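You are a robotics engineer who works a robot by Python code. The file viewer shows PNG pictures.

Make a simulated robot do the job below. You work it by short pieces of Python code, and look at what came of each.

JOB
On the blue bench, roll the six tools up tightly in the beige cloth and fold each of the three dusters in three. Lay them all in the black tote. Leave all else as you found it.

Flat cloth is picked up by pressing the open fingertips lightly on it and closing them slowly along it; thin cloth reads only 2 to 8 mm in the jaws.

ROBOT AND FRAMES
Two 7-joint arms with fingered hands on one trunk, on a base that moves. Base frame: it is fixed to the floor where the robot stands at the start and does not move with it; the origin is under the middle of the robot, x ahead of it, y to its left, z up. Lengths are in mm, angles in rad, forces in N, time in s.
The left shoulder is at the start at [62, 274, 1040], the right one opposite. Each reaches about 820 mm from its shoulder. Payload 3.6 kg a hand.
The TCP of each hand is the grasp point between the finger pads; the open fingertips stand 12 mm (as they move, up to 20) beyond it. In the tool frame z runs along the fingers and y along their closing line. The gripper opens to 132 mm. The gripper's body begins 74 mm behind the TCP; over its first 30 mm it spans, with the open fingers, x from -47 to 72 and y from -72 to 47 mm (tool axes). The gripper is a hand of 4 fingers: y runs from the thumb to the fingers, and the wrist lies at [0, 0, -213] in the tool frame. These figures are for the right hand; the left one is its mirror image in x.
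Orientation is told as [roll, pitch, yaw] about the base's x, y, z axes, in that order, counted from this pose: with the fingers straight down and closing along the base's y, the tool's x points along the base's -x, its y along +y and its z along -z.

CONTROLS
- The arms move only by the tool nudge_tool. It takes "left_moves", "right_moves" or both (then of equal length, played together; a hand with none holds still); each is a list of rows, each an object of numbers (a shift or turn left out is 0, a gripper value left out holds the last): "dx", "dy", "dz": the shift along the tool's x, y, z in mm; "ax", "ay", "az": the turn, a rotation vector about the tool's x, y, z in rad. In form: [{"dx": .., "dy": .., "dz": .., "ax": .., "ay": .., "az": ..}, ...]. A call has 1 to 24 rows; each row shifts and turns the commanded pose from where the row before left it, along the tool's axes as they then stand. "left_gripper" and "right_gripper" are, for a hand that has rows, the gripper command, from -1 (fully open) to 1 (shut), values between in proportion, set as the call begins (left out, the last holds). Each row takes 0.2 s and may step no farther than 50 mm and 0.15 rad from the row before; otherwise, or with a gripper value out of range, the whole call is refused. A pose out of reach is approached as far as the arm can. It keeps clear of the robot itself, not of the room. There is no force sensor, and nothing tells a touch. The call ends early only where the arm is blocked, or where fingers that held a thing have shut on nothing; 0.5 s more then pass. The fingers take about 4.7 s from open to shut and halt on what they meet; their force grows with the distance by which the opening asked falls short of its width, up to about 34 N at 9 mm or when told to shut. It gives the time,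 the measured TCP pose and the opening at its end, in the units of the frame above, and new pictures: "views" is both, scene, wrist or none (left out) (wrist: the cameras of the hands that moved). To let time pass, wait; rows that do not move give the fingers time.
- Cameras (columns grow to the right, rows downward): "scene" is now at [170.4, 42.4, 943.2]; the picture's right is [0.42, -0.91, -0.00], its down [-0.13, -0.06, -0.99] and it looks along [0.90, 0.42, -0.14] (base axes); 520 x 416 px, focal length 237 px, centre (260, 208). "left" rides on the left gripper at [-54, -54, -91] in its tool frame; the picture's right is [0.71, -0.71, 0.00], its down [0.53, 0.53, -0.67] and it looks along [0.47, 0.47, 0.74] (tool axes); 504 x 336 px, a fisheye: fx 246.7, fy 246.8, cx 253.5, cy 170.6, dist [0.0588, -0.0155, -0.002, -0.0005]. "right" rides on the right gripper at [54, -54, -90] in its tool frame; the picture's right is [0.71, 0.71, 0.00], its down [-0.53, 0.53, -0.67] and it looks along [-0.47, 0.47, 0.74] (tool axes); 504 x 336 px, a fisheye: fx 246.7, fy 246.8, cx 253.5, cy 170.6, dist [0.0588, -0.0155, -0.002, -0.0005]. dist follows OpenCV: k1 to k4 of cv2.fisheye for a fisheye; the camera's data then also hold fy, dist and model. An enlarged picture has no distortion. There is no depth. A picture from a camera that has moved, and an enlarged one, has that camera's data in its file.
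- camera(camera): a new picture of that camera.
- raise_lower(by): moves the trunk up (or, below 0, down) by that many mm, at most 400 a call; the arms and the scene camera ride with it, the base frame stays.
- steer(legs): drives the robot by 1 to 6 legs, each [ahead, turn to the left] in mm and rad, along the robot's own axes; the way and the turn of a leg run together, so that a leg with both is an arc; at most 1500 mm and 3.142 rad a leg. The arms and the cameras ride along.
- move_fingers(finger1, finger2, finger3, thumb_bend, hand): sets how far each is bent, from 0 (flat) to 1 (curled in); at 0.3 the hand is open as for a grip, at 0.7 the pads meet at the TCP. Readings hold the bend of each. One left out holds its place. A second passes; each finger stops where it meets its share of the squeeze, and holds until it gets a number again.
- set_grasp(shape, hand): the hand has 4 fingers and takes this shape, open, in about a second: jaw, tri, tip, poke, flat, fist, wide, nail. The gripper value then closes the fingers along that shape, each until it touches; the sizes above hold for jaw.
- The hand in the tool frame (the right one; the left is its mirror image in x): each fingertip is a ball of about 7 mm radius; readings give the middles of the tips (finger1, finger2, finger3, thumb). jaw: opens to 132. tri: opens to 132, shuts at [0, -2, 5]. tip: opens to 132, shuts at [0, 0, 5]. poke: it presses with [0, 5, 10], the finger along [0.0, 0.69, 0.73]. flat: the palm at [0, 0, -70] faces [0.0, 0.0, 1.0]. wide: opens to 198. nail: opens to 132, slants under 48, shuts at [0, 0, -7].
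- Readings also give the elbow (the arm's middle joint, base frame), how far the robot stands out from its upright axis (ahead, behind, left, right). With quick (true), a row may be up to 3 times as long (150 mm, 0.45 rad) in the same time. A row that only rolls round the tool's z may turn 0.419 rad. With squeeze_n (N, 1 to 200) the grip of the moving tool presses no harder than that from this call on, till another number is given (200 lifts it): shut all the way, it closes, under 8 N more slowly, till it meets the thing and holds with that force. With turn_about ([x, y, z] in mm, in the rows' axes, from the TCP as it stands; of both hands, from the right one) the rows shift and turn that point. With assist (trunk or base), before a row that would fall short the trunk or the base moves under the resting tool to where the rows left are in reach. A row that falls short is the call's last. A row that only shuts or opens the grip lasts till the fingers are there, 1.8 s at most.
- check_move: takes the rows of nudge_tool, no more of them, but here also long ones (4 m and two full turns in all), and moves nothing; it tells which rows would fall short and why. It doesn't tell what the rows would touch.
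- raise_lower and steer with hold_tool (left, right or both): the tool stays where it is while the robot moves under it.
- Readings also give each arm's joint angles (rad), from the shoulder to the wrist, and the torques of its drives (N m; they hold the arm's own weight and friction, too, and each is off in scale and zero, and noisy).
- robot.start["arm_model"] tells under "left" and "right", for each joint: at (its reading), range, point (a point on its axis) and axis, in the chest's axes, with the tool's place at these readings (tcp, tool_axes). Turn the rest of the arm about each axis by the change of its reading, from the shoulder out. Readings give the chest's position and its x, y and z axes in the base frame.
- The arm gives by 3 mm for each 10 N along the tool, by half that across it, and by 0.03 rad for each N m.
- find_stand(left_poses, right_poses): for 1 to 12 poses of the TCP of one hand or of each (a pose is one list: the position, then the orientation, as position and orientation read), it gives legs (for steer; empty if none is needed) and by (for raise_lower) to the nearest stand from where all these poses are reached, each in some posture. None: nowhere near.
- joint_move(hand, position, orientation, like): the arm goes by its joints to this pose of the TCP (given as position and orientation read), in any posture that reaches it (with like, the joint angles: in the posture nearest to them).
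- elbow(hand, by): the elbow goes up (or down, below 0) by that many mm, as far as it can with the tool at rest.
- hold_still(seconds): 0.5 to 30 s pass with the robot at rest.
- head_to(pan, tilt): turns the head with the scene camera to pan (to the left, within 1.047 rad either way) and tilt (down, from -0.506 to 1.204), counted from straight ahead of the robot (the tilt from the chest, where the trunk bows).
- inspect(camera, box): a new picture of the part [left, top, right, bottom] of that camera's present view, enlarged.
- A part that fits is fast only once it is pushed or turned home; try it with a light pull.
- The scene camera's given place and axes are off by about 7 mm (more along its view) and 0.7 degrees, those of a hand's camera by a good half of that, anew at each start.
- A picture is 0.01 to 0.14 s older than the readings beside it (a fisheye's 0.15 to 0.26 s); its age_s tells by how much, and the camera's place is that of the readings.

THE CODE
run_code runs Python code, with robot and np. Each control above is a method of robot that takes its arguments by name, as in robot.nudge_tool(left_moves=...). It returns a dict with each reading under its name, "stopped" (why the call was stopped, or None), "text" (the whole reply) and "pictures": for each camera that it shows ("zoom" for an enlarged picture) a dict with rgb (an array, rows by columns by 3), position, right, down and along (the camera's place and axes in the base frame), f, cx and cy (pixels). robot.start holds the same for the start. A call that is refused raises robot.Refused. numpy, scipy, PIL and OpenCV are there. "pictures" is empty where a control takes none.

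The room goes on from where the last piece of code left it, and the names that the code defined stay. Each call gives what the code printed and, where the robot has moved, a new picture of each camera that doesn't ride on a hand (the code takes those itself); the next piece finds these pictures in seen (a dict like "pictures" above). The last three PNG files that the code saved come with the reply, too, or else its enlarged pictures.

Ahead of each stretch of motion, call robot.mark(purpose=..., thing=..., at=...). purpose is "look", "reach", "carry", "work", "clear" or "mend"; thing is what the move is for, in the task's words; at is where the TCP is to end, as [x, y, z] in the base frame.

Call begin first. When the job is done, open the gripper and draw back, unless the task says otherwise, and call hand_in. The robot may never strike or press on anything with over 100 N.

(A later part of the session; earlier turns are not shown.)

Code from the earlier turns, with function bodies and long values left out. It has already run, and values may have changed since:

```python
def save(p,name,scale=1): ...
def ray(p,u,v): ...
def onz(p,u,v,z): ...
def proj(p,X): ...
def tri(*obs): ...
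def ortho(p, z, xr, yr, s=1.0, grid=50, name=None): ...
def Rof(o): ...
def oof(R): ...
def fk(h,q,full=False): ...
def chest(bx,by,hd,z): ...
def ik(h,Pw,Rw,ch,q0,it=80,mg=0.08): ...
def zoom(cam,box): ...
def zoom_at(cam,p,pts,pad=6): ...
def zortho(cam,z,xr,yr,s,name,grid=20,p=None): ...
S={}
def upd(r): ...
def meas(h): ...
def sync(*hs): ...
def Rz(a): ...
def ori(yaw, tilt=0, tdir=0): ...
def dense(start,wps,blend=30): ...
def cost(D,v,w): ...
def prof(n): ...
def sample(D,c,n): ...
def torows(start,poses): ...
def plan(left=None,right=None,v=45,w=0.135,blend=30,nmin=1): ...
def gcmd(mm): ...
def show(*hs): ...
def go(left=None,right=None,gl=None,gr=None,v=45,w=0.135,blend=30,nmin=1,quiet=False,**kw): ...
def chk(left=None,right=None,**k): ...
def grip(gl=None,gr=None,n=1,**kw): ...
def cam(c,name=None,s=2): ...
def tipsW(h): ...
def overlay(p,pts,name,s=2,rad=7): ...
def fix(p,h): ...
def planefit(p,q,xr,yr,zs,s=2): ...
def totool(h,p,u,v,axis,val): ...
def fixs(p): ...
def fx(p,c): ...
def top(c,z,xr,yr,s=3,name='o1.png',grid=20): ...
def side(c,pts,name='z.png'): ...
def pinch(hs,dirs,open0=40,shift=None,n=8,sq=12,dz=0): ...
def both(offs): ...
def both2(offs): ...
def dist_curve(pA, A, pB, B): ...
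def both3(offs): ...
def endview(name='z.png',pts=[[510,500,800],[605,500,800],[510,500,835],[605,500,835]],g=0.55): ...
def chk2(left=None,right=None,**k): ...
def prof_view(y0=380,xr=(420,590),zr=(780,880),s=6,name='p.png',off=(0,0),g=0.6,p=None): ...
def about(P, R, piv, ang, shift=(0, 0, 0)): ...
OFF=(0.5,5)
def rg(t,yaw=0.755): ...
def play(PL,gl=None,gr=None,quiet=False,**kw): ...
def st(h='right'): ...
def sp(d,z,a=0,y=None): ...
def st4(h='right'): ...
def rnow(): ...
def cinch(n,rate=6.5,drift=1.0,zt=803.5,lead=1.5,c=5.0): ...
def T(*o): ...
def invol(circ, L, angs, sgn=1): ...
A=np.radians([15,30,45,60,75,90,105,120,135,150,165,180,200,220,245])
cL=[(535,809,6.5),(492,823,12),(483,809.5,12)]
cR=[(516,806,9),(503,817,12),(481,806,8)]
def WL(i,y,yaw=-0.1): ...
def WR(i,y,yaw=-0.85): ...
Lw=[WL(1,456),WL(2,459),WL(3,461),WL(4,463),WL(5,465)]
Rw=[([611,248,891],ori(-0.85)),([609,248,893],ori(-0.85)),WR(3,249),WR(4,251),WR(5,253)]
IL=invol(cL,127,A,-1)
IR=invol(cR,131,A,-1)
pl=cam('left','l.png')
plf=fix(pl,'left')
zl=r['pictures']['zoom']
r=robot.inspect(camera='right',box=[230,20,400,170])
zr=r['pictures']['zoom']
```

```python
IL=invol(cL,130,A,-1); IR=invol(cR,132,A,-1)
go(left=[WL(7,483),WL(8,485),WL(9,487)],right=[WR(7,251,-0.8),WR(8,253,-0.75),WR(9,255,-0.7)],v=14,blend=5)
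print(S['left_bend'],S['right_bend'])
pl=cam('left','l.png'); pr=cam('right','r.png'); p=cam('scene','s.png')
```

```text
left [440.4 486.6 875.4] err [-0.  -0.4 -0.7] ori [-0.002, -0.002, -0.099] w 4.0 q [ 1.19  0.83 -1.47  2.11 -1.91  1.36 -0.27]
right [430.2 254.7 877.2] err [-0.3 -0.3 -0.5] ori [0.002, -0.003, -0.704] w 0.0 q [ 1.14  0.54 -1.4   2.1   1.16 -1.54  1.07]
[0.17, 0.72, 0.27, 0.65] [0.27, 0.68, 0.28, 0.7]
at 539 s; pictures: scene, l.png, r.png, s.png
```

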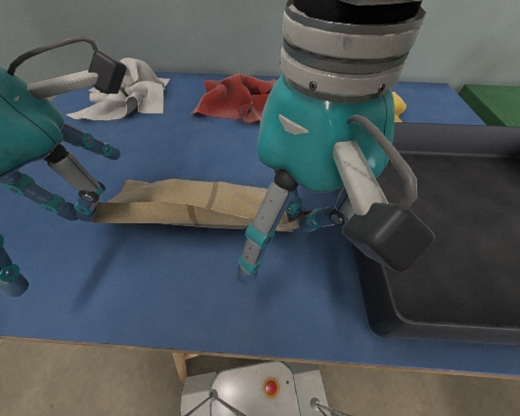

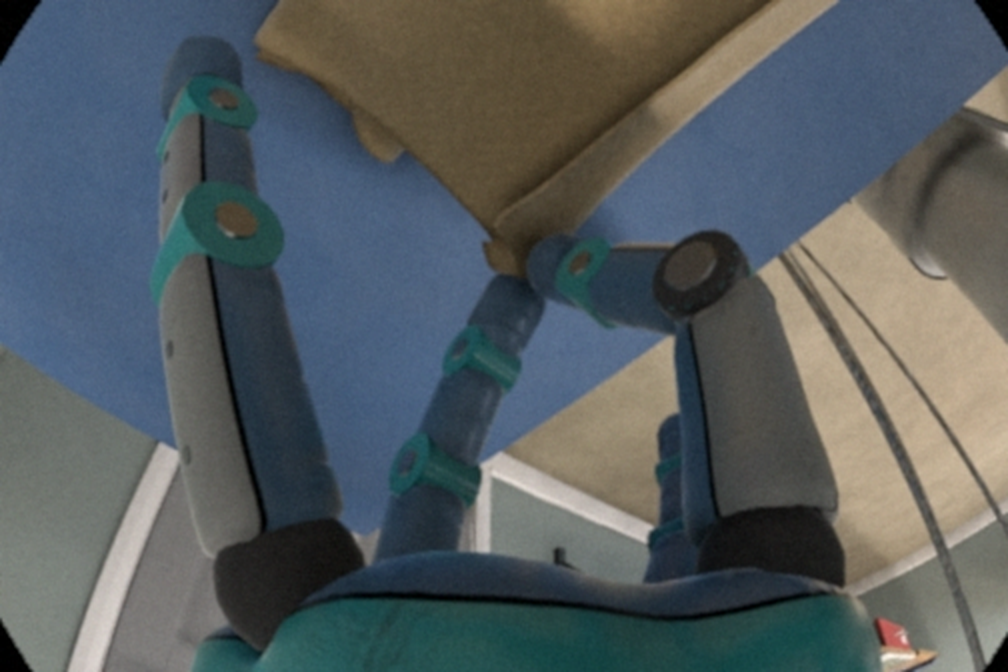

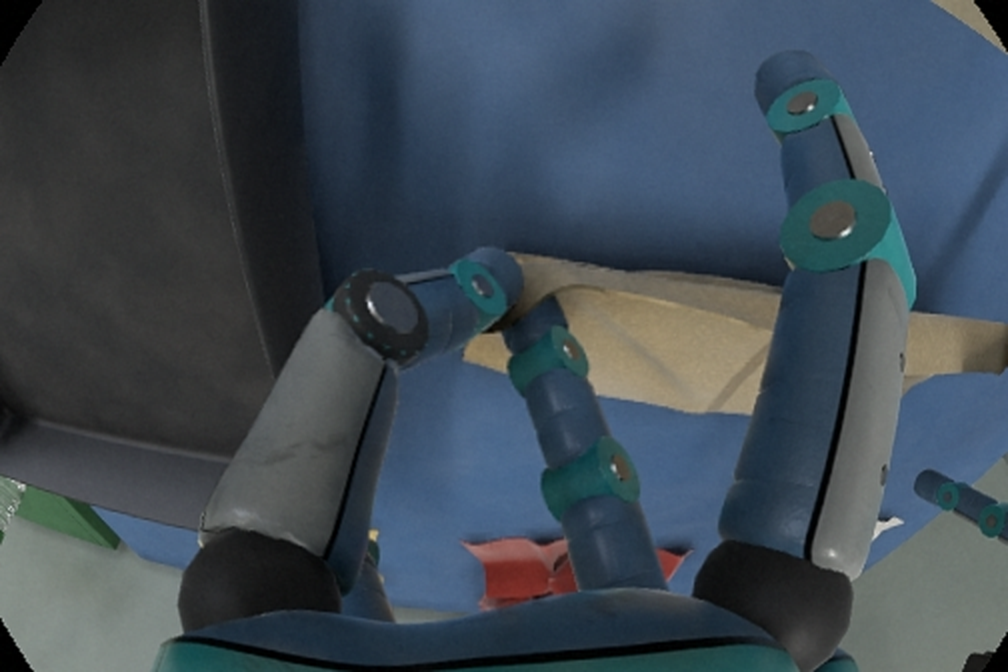

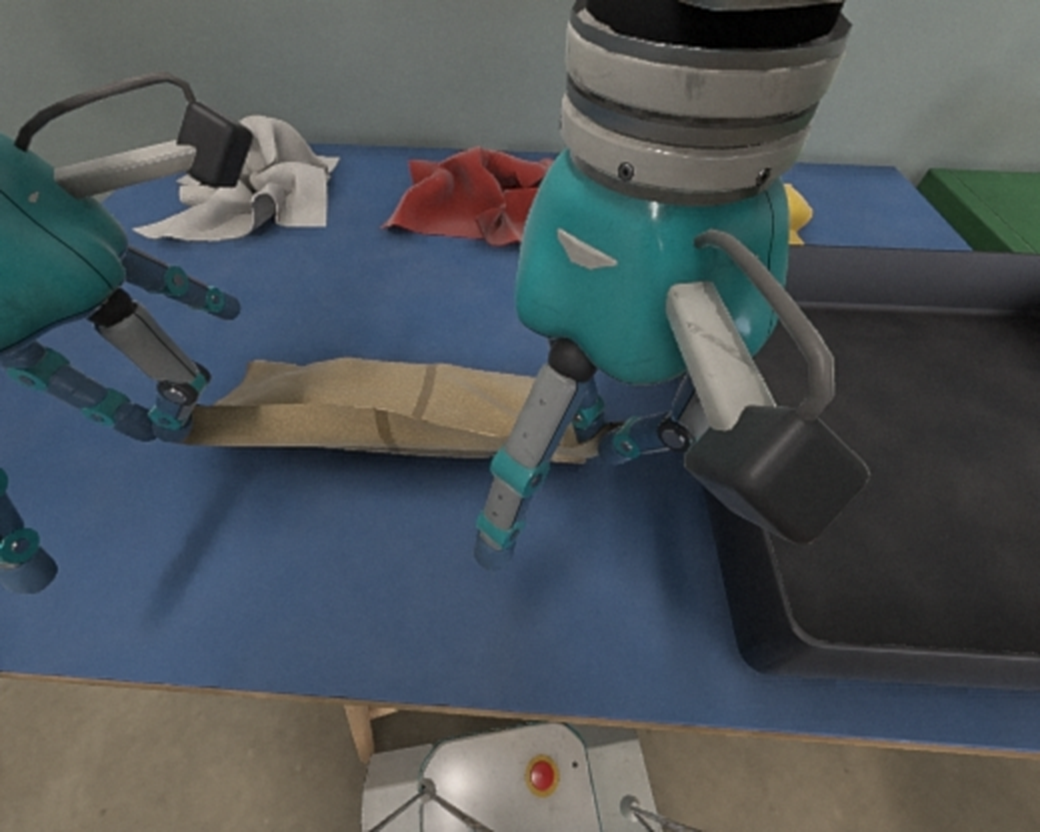

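```python
go(left=[([432,488,856],ori(-0.1)),([430,489,836],ori(-0.15)),([433,489,820],ori(-0.2))],right=[([421,256,855],ori(-0.7)),([419,257,832],ori(-0.7)),([422,257,816],ori(-0.7))],v=12,blend=5)
pl=cam('left','l0.png'); pr=cam('right','r0.png')
robot.mark(purpose="clear", thing="beige cloth", at=[405,258,850])
grip(gl=26,gr=24,n=3)
go(left=[([418,496,820],ori(-0.2)),([412,515,845],ori(-0.2))],right=[([402,257,815],ori(-0.7)),([398,258,850],ori(-0.7))],v=14,blend=5)
pl=cam('left','l.png'); pr=cam('right','r.png'); p=cam('scene','s.png')
```

```text
left [433.6 488.7 820.1] err [ 0.6 -0.3  0.1] ori [-0.002, -0.005, -0.201] w 4.0 q [ 1.11  0.78 -1.55  2.04 -2.04  1.28 -0.38]
right [422.  256.5 815.9] err [ 0.  -0.5 -0.1] ori [0.0, -0.005, -0.702] w 0.0 q [ 1.05  0.48 -1.5   2.    1.02 -1.46  1.04]
left [433.2 489.  819.9] err [ 0.2  0.  -0.1] ori [0.0, -0.003, -0.201] w 26.4 q [ 1.11  0.78 -1.55  2.04 -2.04  1.28 -0.38]
right [422.1 256.3 816. ] err [ 0.1 -0.7  0. ] ori [0.0, -0.005, -0.7] w 24.8 q [ 1.05  0.49 -1.5   2.    1.02 -1.46  1.04]
left [412.  514.5 844.8] err [ 0.  -0.5 -0.2] ori [0.0, -0.003, -0.201] w 26.4 q [ 1.12  0.91 -1.54  2.18 -2.02  1.3  -0.36]
right [398.  257.4 849.4] err [ 0.  -0.6 -0.6] ori [0.0, -0.003, -0.702] w 24.8 q [ 1.08  0.48 -1.46  2.12  1.06 -1.55  1.14]
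at 544 s; pictures: scene, l.png, r.png, s.png
```

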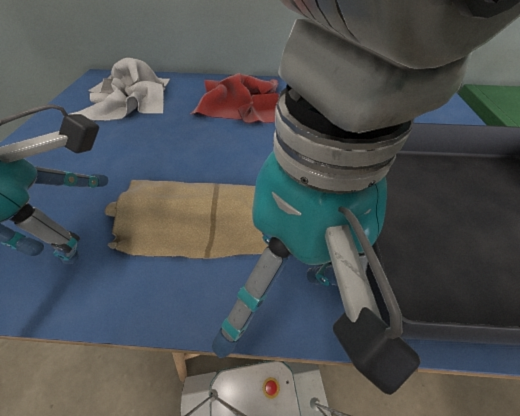

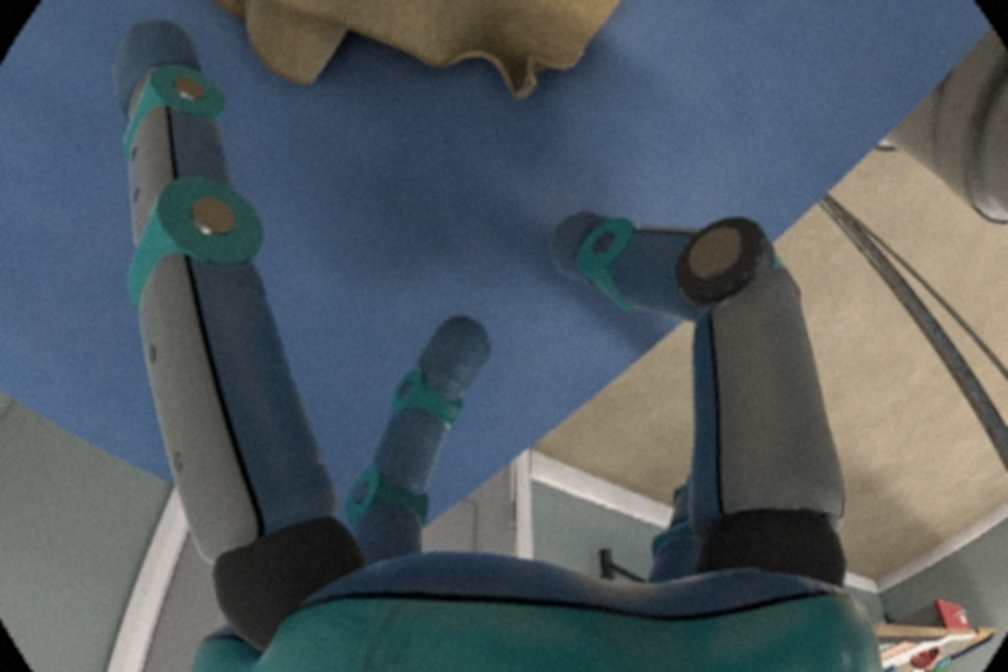

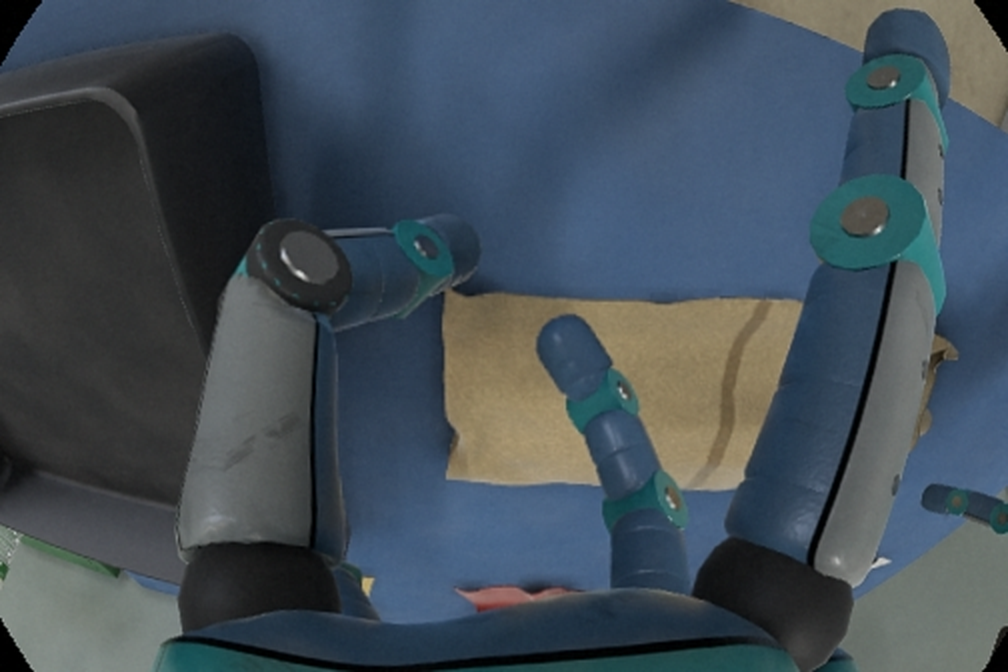

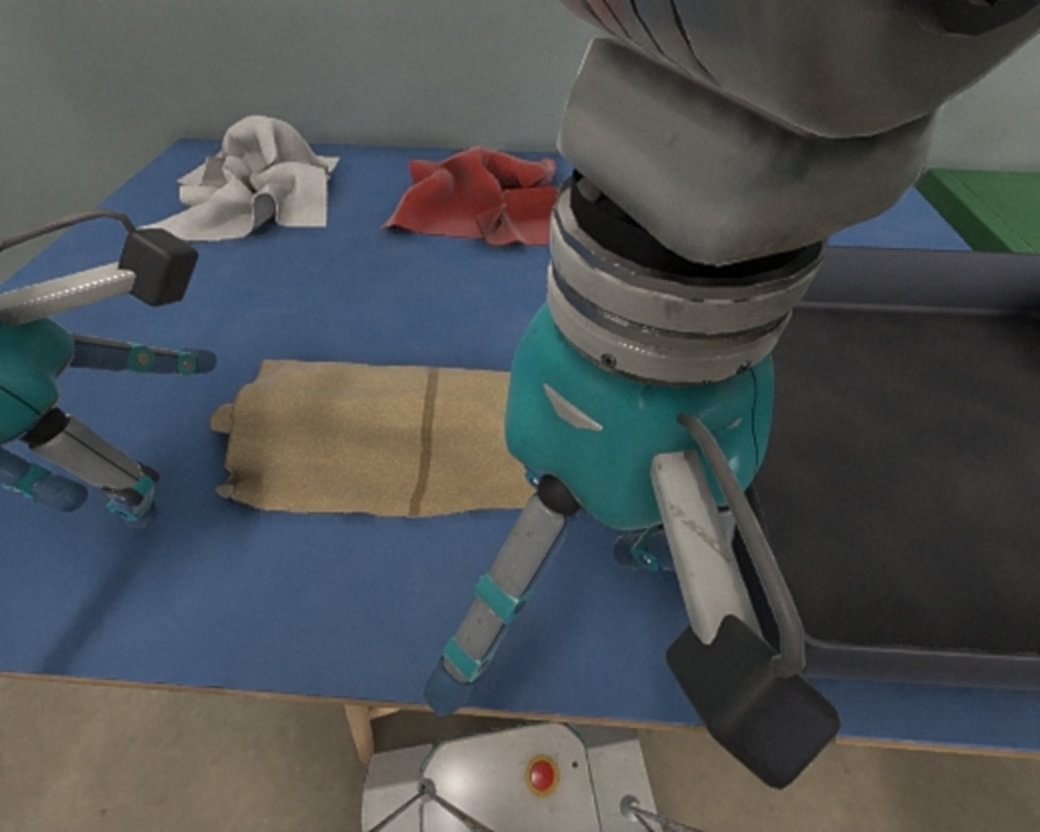

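```python
RE=ori(2.3,0.48,-1.62)
Lw=[([440,570,875],ori(0.6)),([480,640,870],ori(1.6,0.3,-1.62)),([497,650,848],RE)]
Rw=[([420,280,885],ori(-0.4)),([470,340,895],ori(0.3)),([500,372,885],ori(0.72))]
print(chk2(Lw,Rw))
robot.mark(purpose="reach", thing="rolled beige cloth", at=[500,372,812])
go(left=Lw,right=Rw,gl=110,gr=105,v=25,w=0.15)
upd(robot.set_grasp(shape='jaw',hand='right'))
prof_view(470,(400,580),(780,880),6,'p.png',OFF)
endview('z.png',[[420,490,800],[550,490,800],[420,490,845],[550,490,845]])
p=cam('scene','s.png')
```

```text
every row is in reach
left [496.5 649.9 847.9] err [-0.5 -0.1 -0.1] ori [0.351, 0.333, 2.361] w 107.4 q [ 0.84  1.19 -1.19  1.62 -1.28  1.05  0.97]
right [499.9 372.2 884.2] err [-0.1  0.2 -0.8] ori [0.0, 0.002, 0.721] w 102.4 q [ 1.38  0.24 -1.44  1.52  1.36 -1.4  -0.58]
at 549 s; pictures: scene, p.png, z.png, s.png
```

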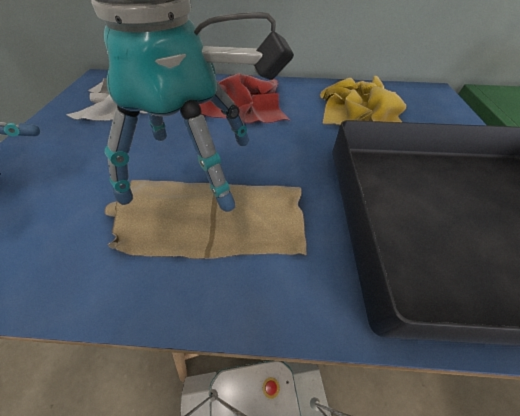

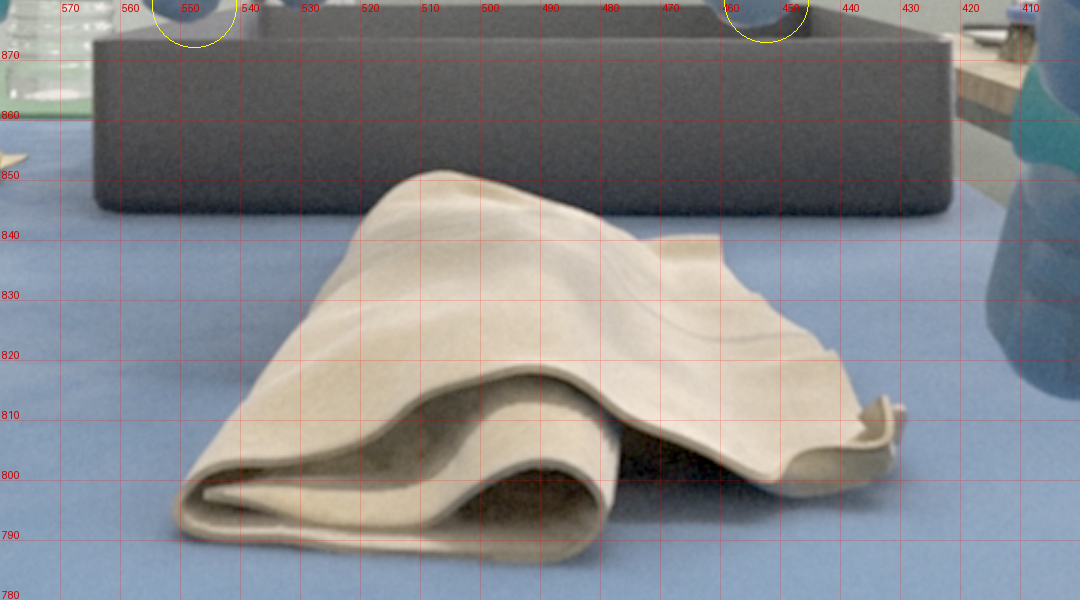

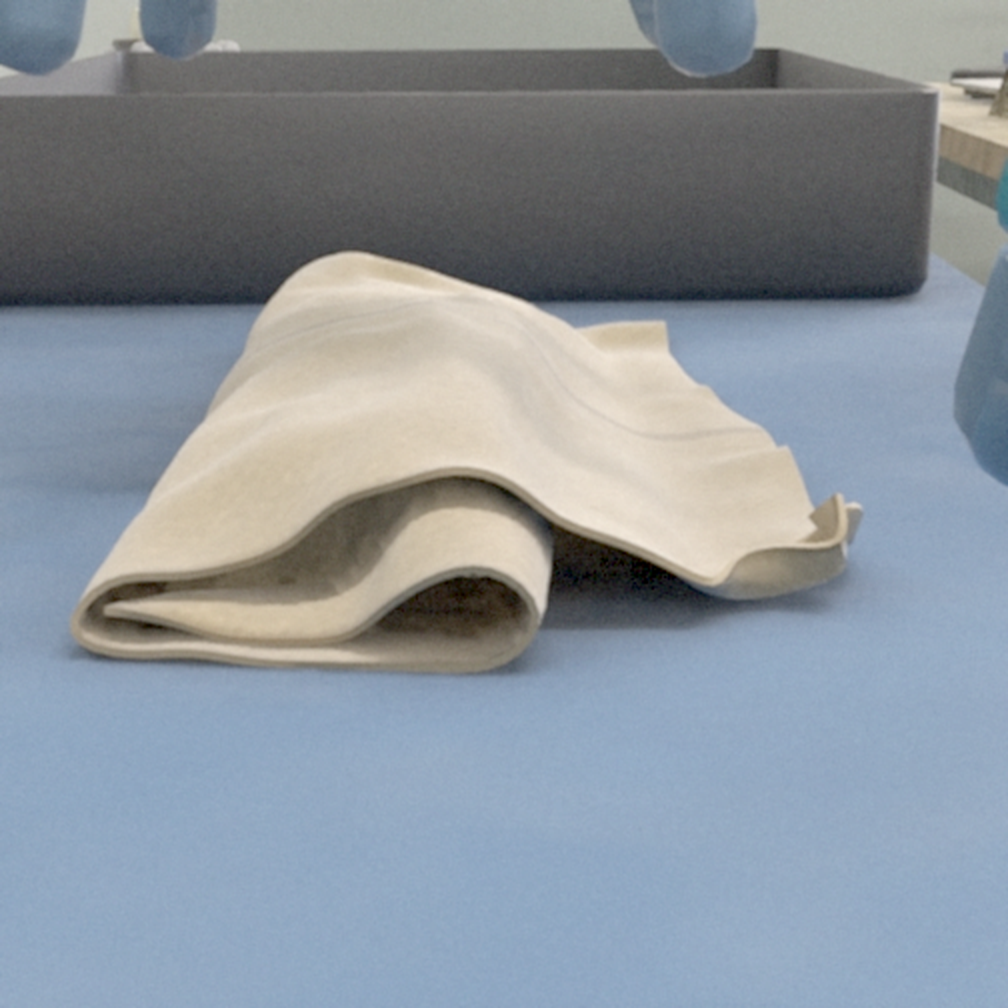

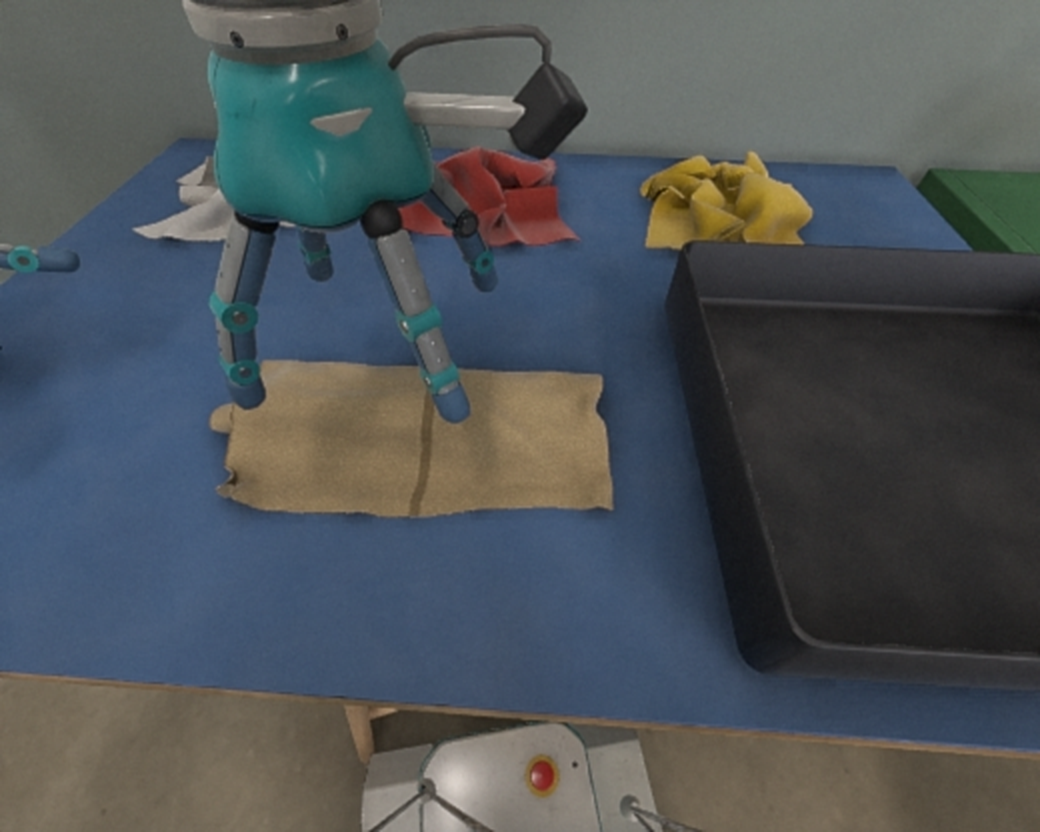

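```python
pr=cam('right','r.png')
ortho(fix(pr,'right'),808,(400,580),(220,520),3.5,10,'o1.png')
prof_view(370,(400,580),(780,880),6,'p.png',OFF)
```

```text
at 549 s; pictures: r.png, o1.png, p.png
```

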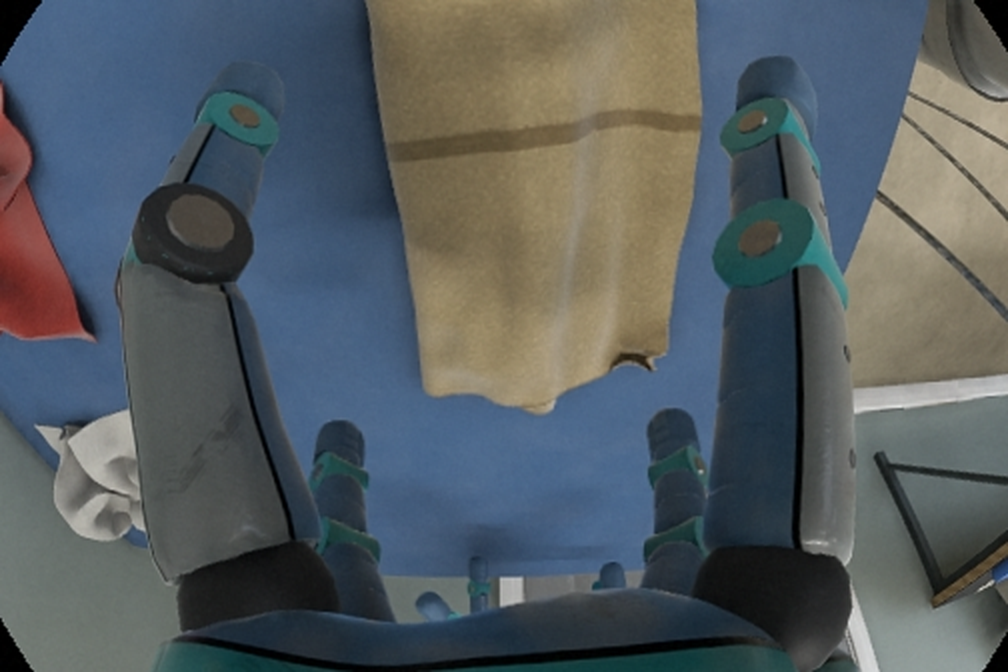

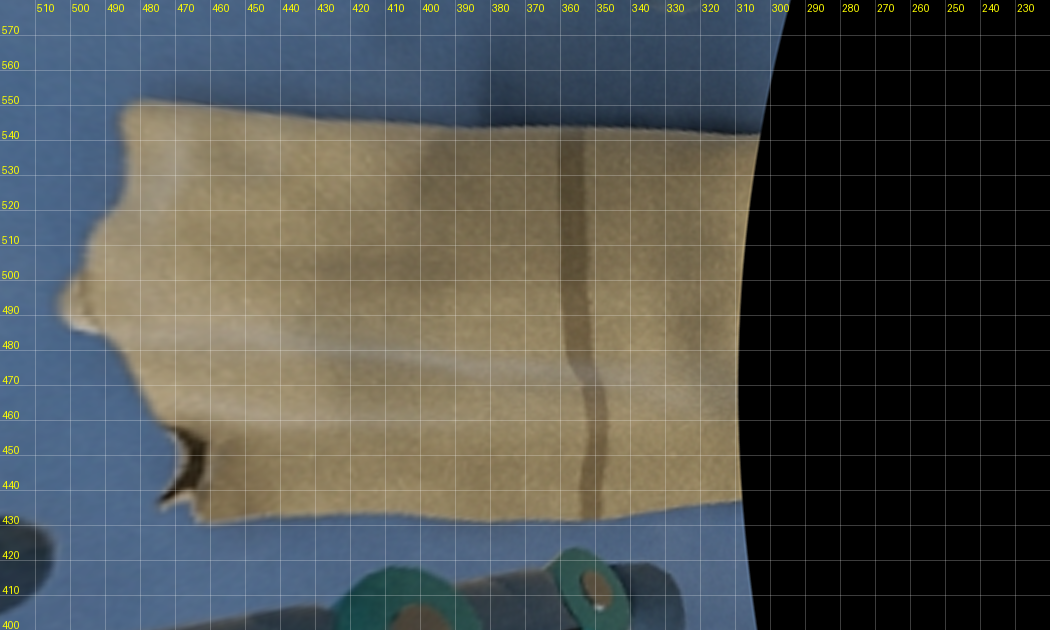

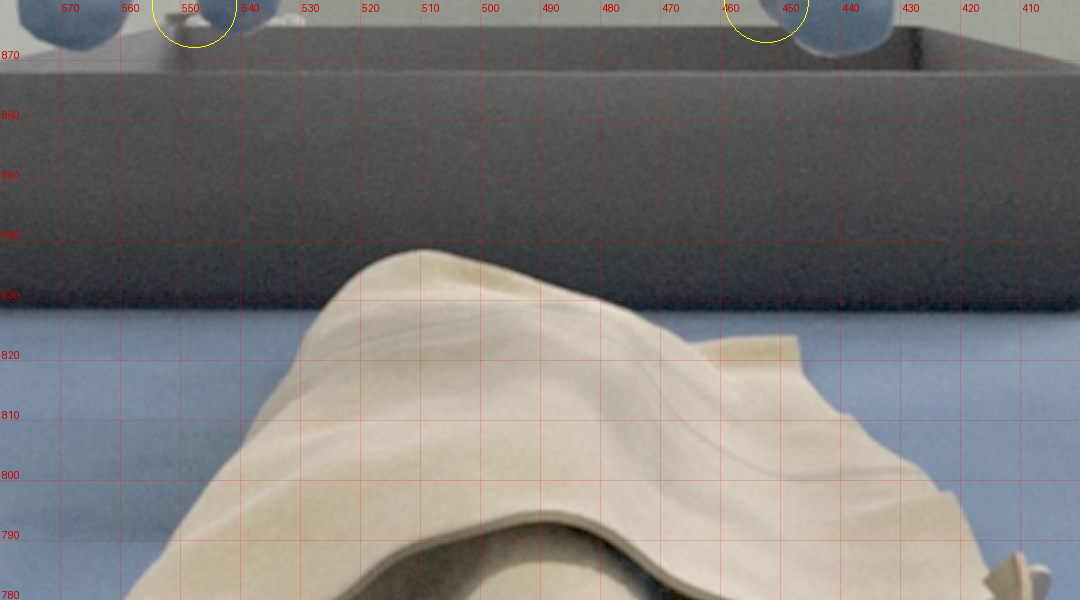

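```python
RG=ori(0.725)
go(right=[([508,372,850],RG),([509,372,825],RG),([509,372,811.5],RG)],gr=114,v=14,blend=5)
print(tipsW('right'))
endview('z.png',[[420,490,800],[560,490,800],[420,490,850],[560,490,850]])
pr=cam('right','r.png'); p=cam('scene','s.png')
```

```text
right [509.4 372.  811.6] err [0.4 0.  0.1] ori [0.0, 0.0, 0.721] w 111.2 q [ 1.27  0.17 -1.52  1.35  1.27 -1.29 -0.66]
[[461.516 329.385 806.7  ]
 [467.736 419.256 805.8  ]
 [557.296 413.693 805.8  ]
 [550.706 324.696 806.6  ]]
at 551 s; pictures: scene, z.png, r.png, s.png
```

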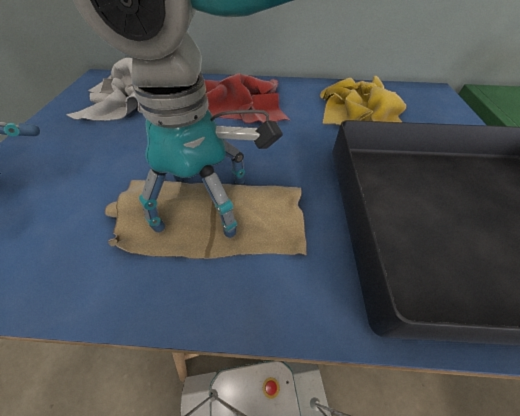

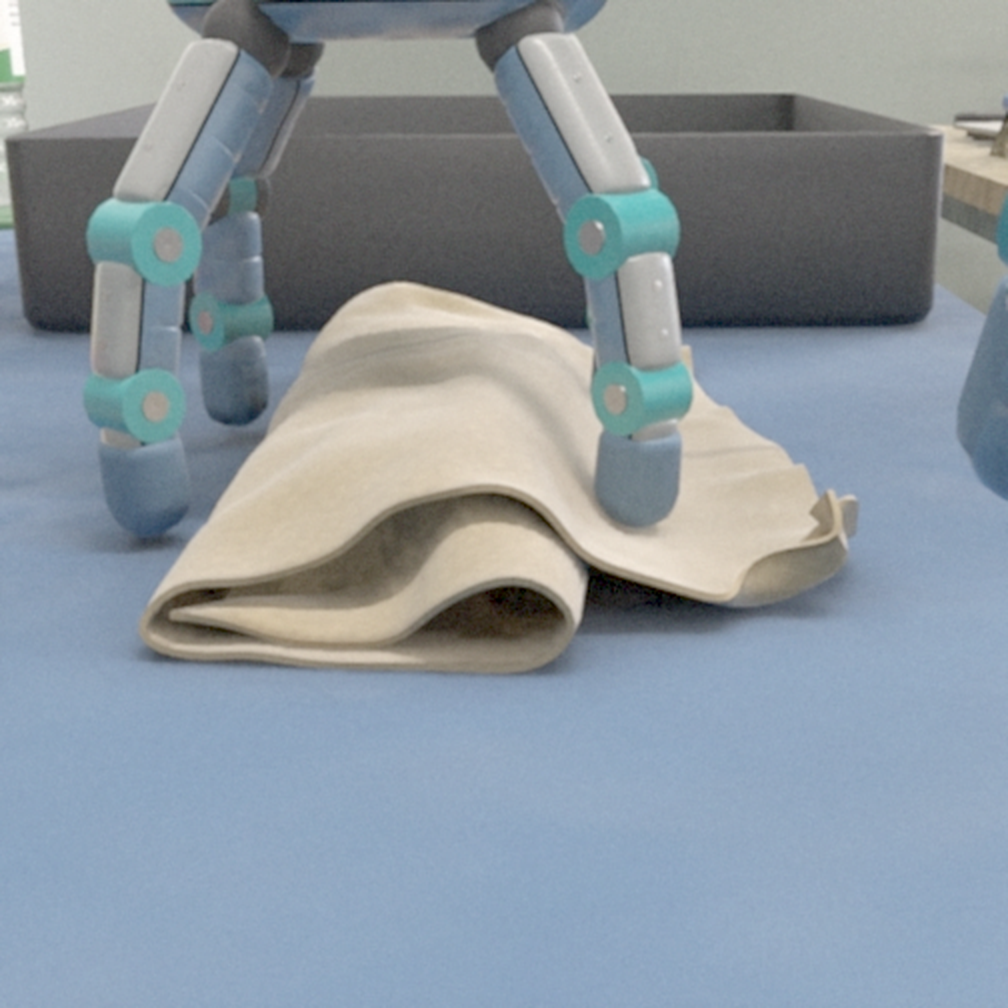

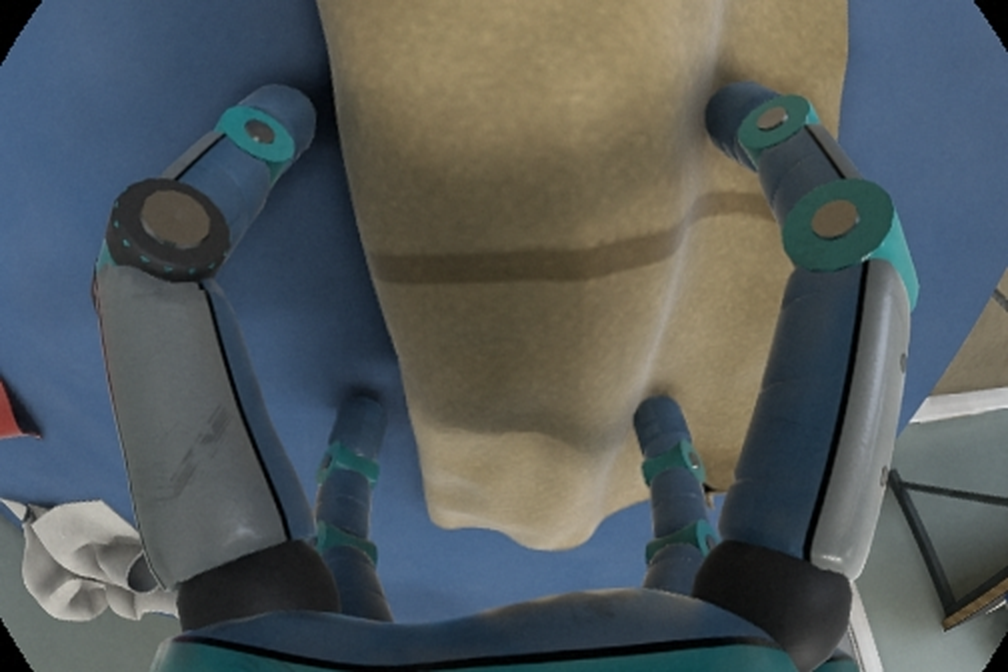

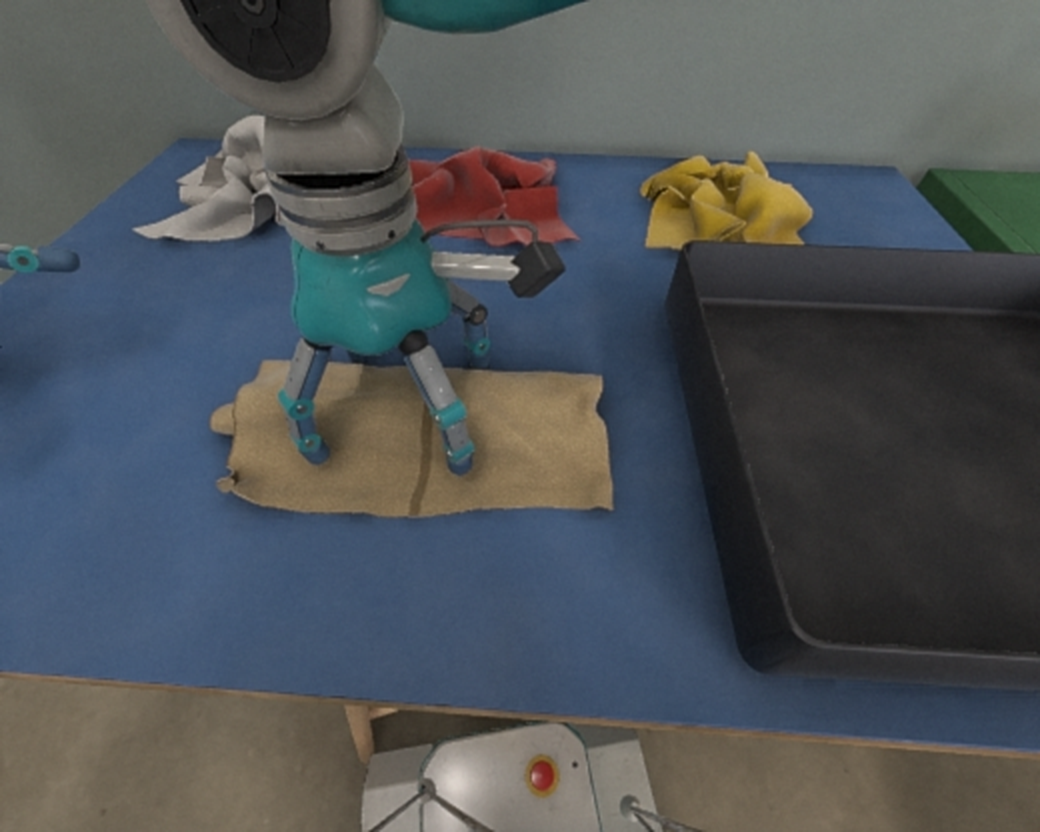

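```python
go(right=[([506.5,372,811.2],RG)],gr=82,v=0.6,nmin=5,squeeze_n=14)
print(tipsW('right'),S['right_bend'])
endview('z.png',[[420,490,800],[560,490,800],[420,490,850],[560,490,850]])
pr=cam('right','r.png'); p=cam('scene','s.png')
```

```text
right [506.9 371.6 812.5] err [ 0.4 -0.4  1.3] ori [-0.002, 0.002, 0.723] w 70.8 q [ 1.27  0.17 -1.52  1.36  1.27 -1.3  -0.66]
[[477.563 345.433 807.279]
 [482.657 400.874 807.922]
 [534.651 396.208 807.726]
 [537.502 337.509 807.591]] [0.5, 0.51, 0.52, 0.46]
at 557 s; pictures: scene, z.png, r.png, s.png
```

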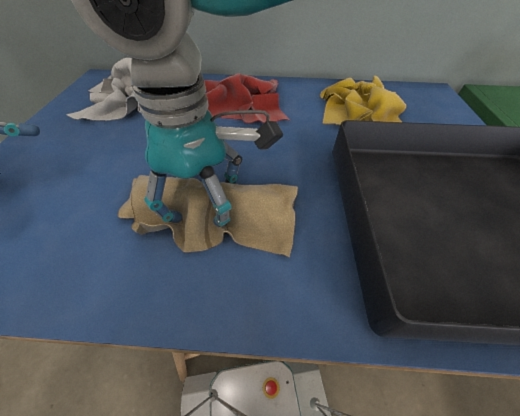

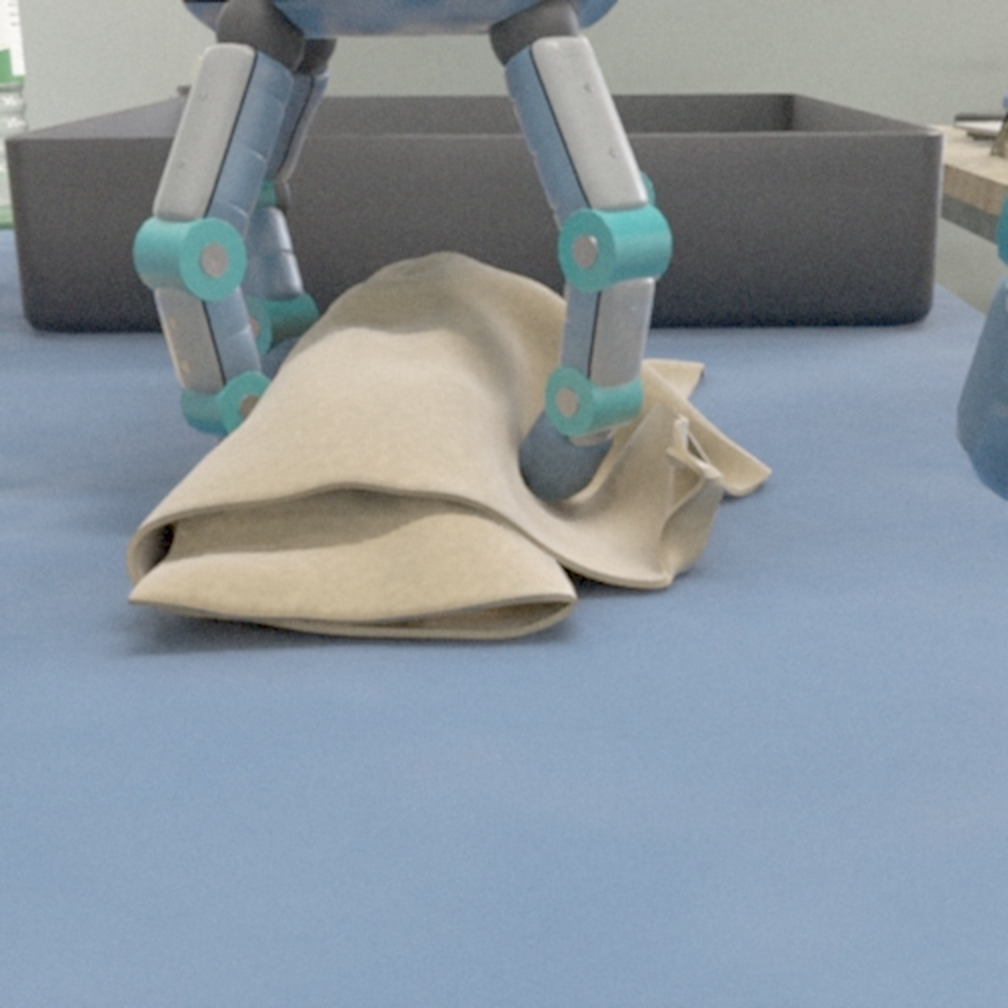

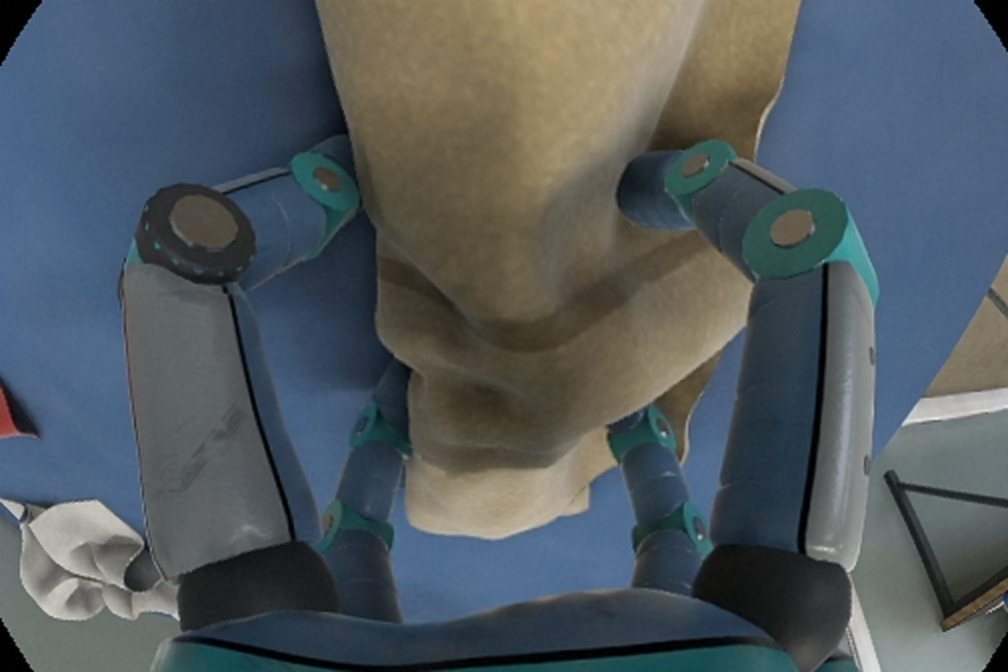

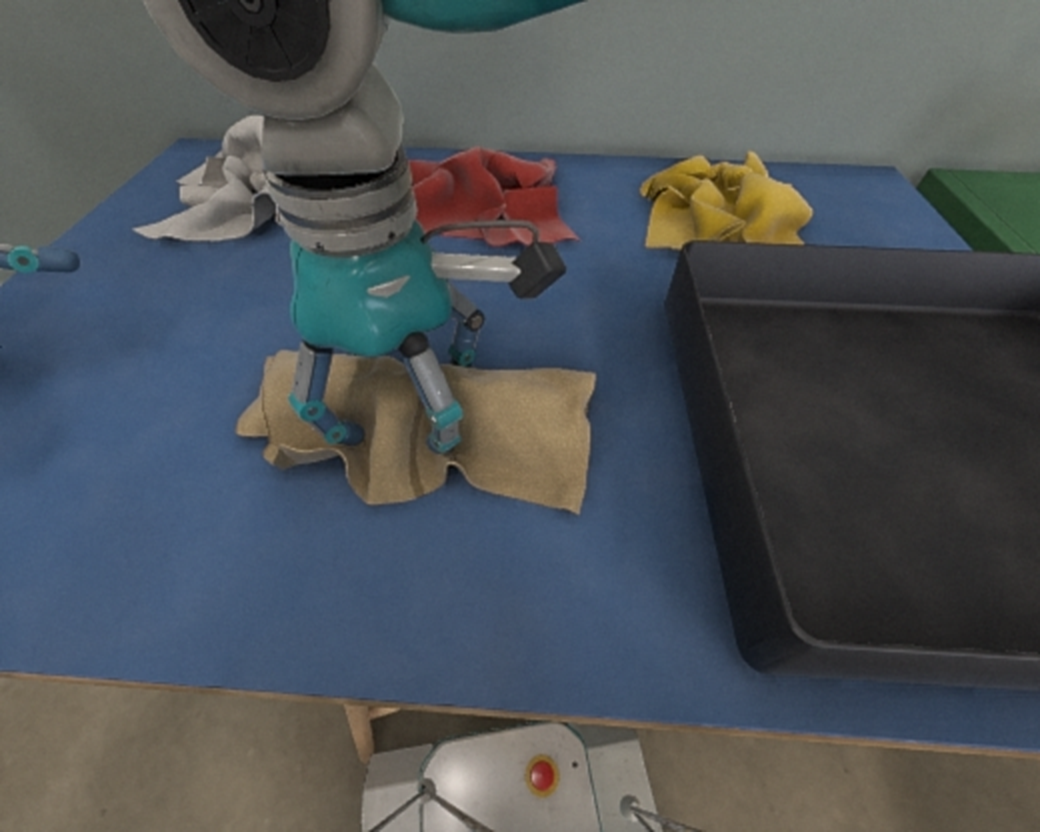

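```python
robot.mark(purpose="carry", thing="rolled beige cloth", at=[420,22,820])
go(right=[([506.5,372,838],RG)],v=8)
print(tipsW('right'),S['right_bend'])
endview('z.png',[[420,490,800],[560,490,800],[420,490,870],[560,490,870]])
pr=cam('right','r.png'); p=cam('scene','s.png')
```

```text
right [506.7 371.9 837.2] err [ 0.2 -0.1 -0.8] ori [0.0, 0.0, 0.719] w 80.6 q [ 1.31  0.2  -1.5   1.42  1.31 -1.32 -0.63]
[[470.657 340.352 831.8  ]
 [475.509 407.99  832.1  ]
 [542.122 402.639 832.4  ]
 [537.835 336.026 832.3  ]] [0.45, 0.46, 0.46, 0.46]
at 560 s; pictures: scene, z.png, r.png, s.png
```

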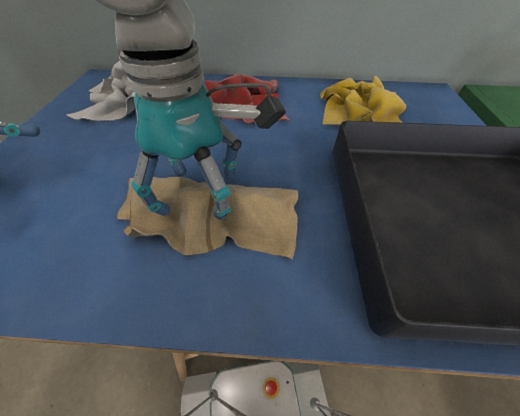

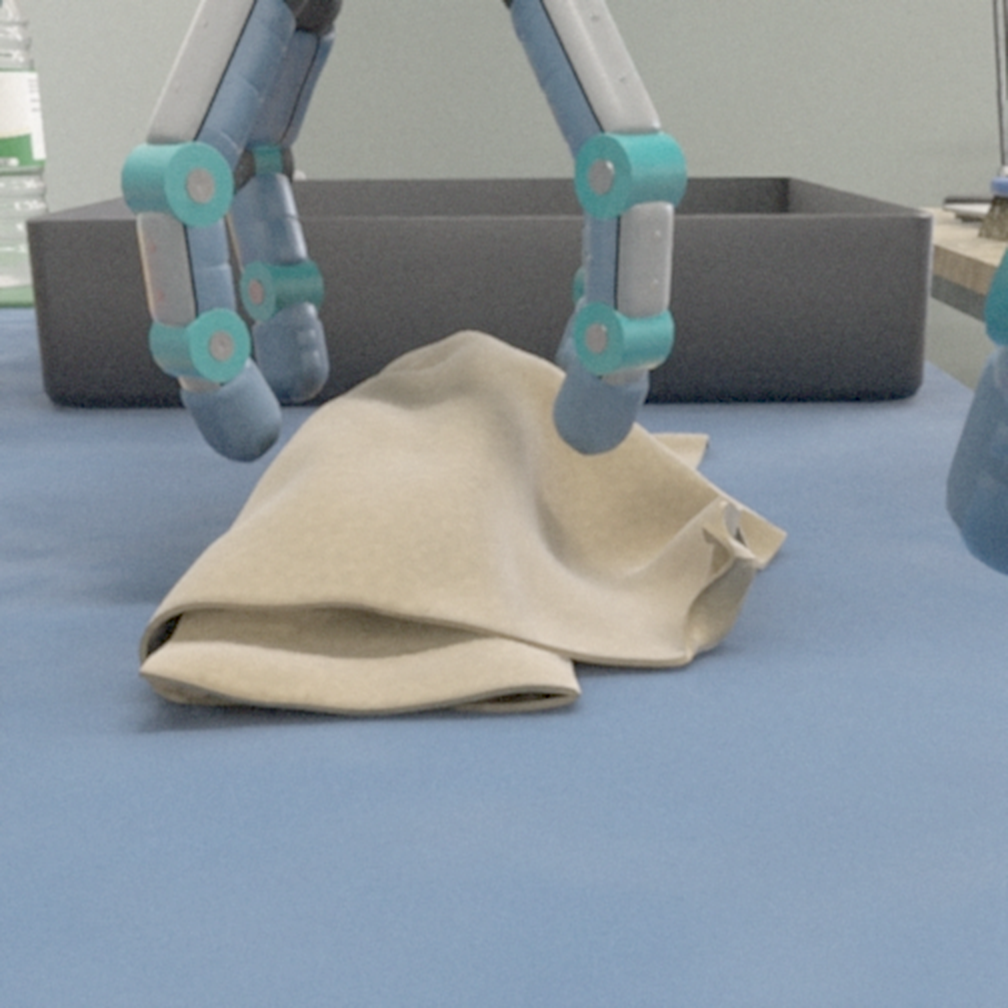

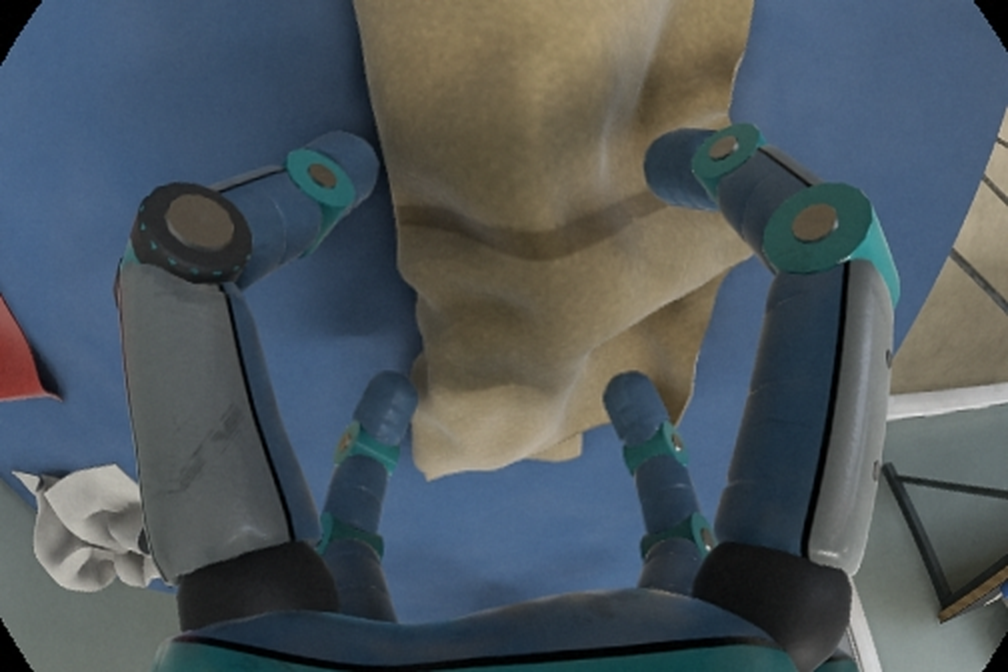

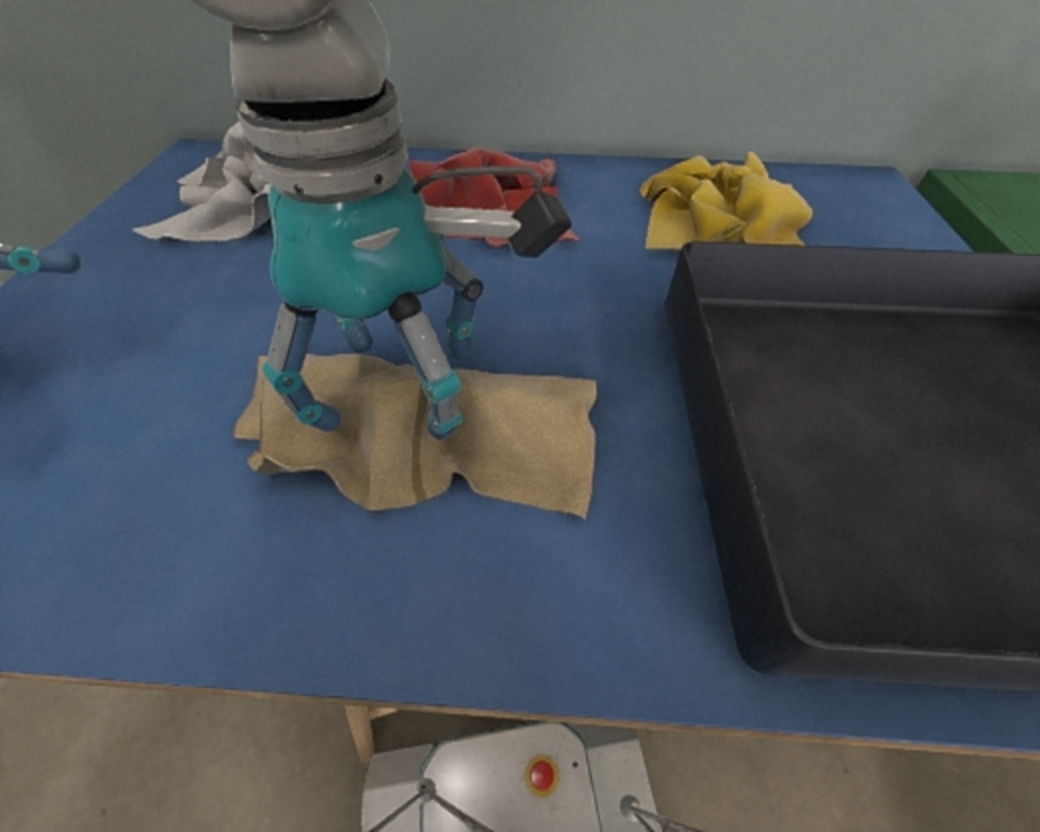

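```python
robot.mark(purpose="mend", thing="rolled beige cloth", at=[503,262,812])
go(right=[([506,368,872],RG),([503,300,880],ori(0.3)),([503,268,868],ori(-0.05))],gr=30,v=12,nmin=12)
upd(robot.set_grasp(shape='tip',hand='right'))
grip(gr=26,n=1)
endview('z.png',[[420,490,800],[560,490,800],[420,490,850],[560,490,850]])
pr=cam('right','r.png'); 
top('scene',810,(400,580),(220,520),3.5,'o1.png',10)
```

```text
right [502.7 267.  866.9] err [-0.3 -1.  -1.1] ori [-0.002, -0.002, -0.058] w 29.8 q [ 1.23  0.55 -1.44  1.84  1.26 -1.4   0.2 ]
right [503.1 267.7 867.3] err [ 0.1 -0.3 -0.7] ori [-0.002, -0.002, -0.056] w 27.6 q [ 1.23  0.54 -1.44  1.84  1.26 -1.4   0.2 ]
at 566 s; pictures: scene, z.png, r.png, o1.png
```

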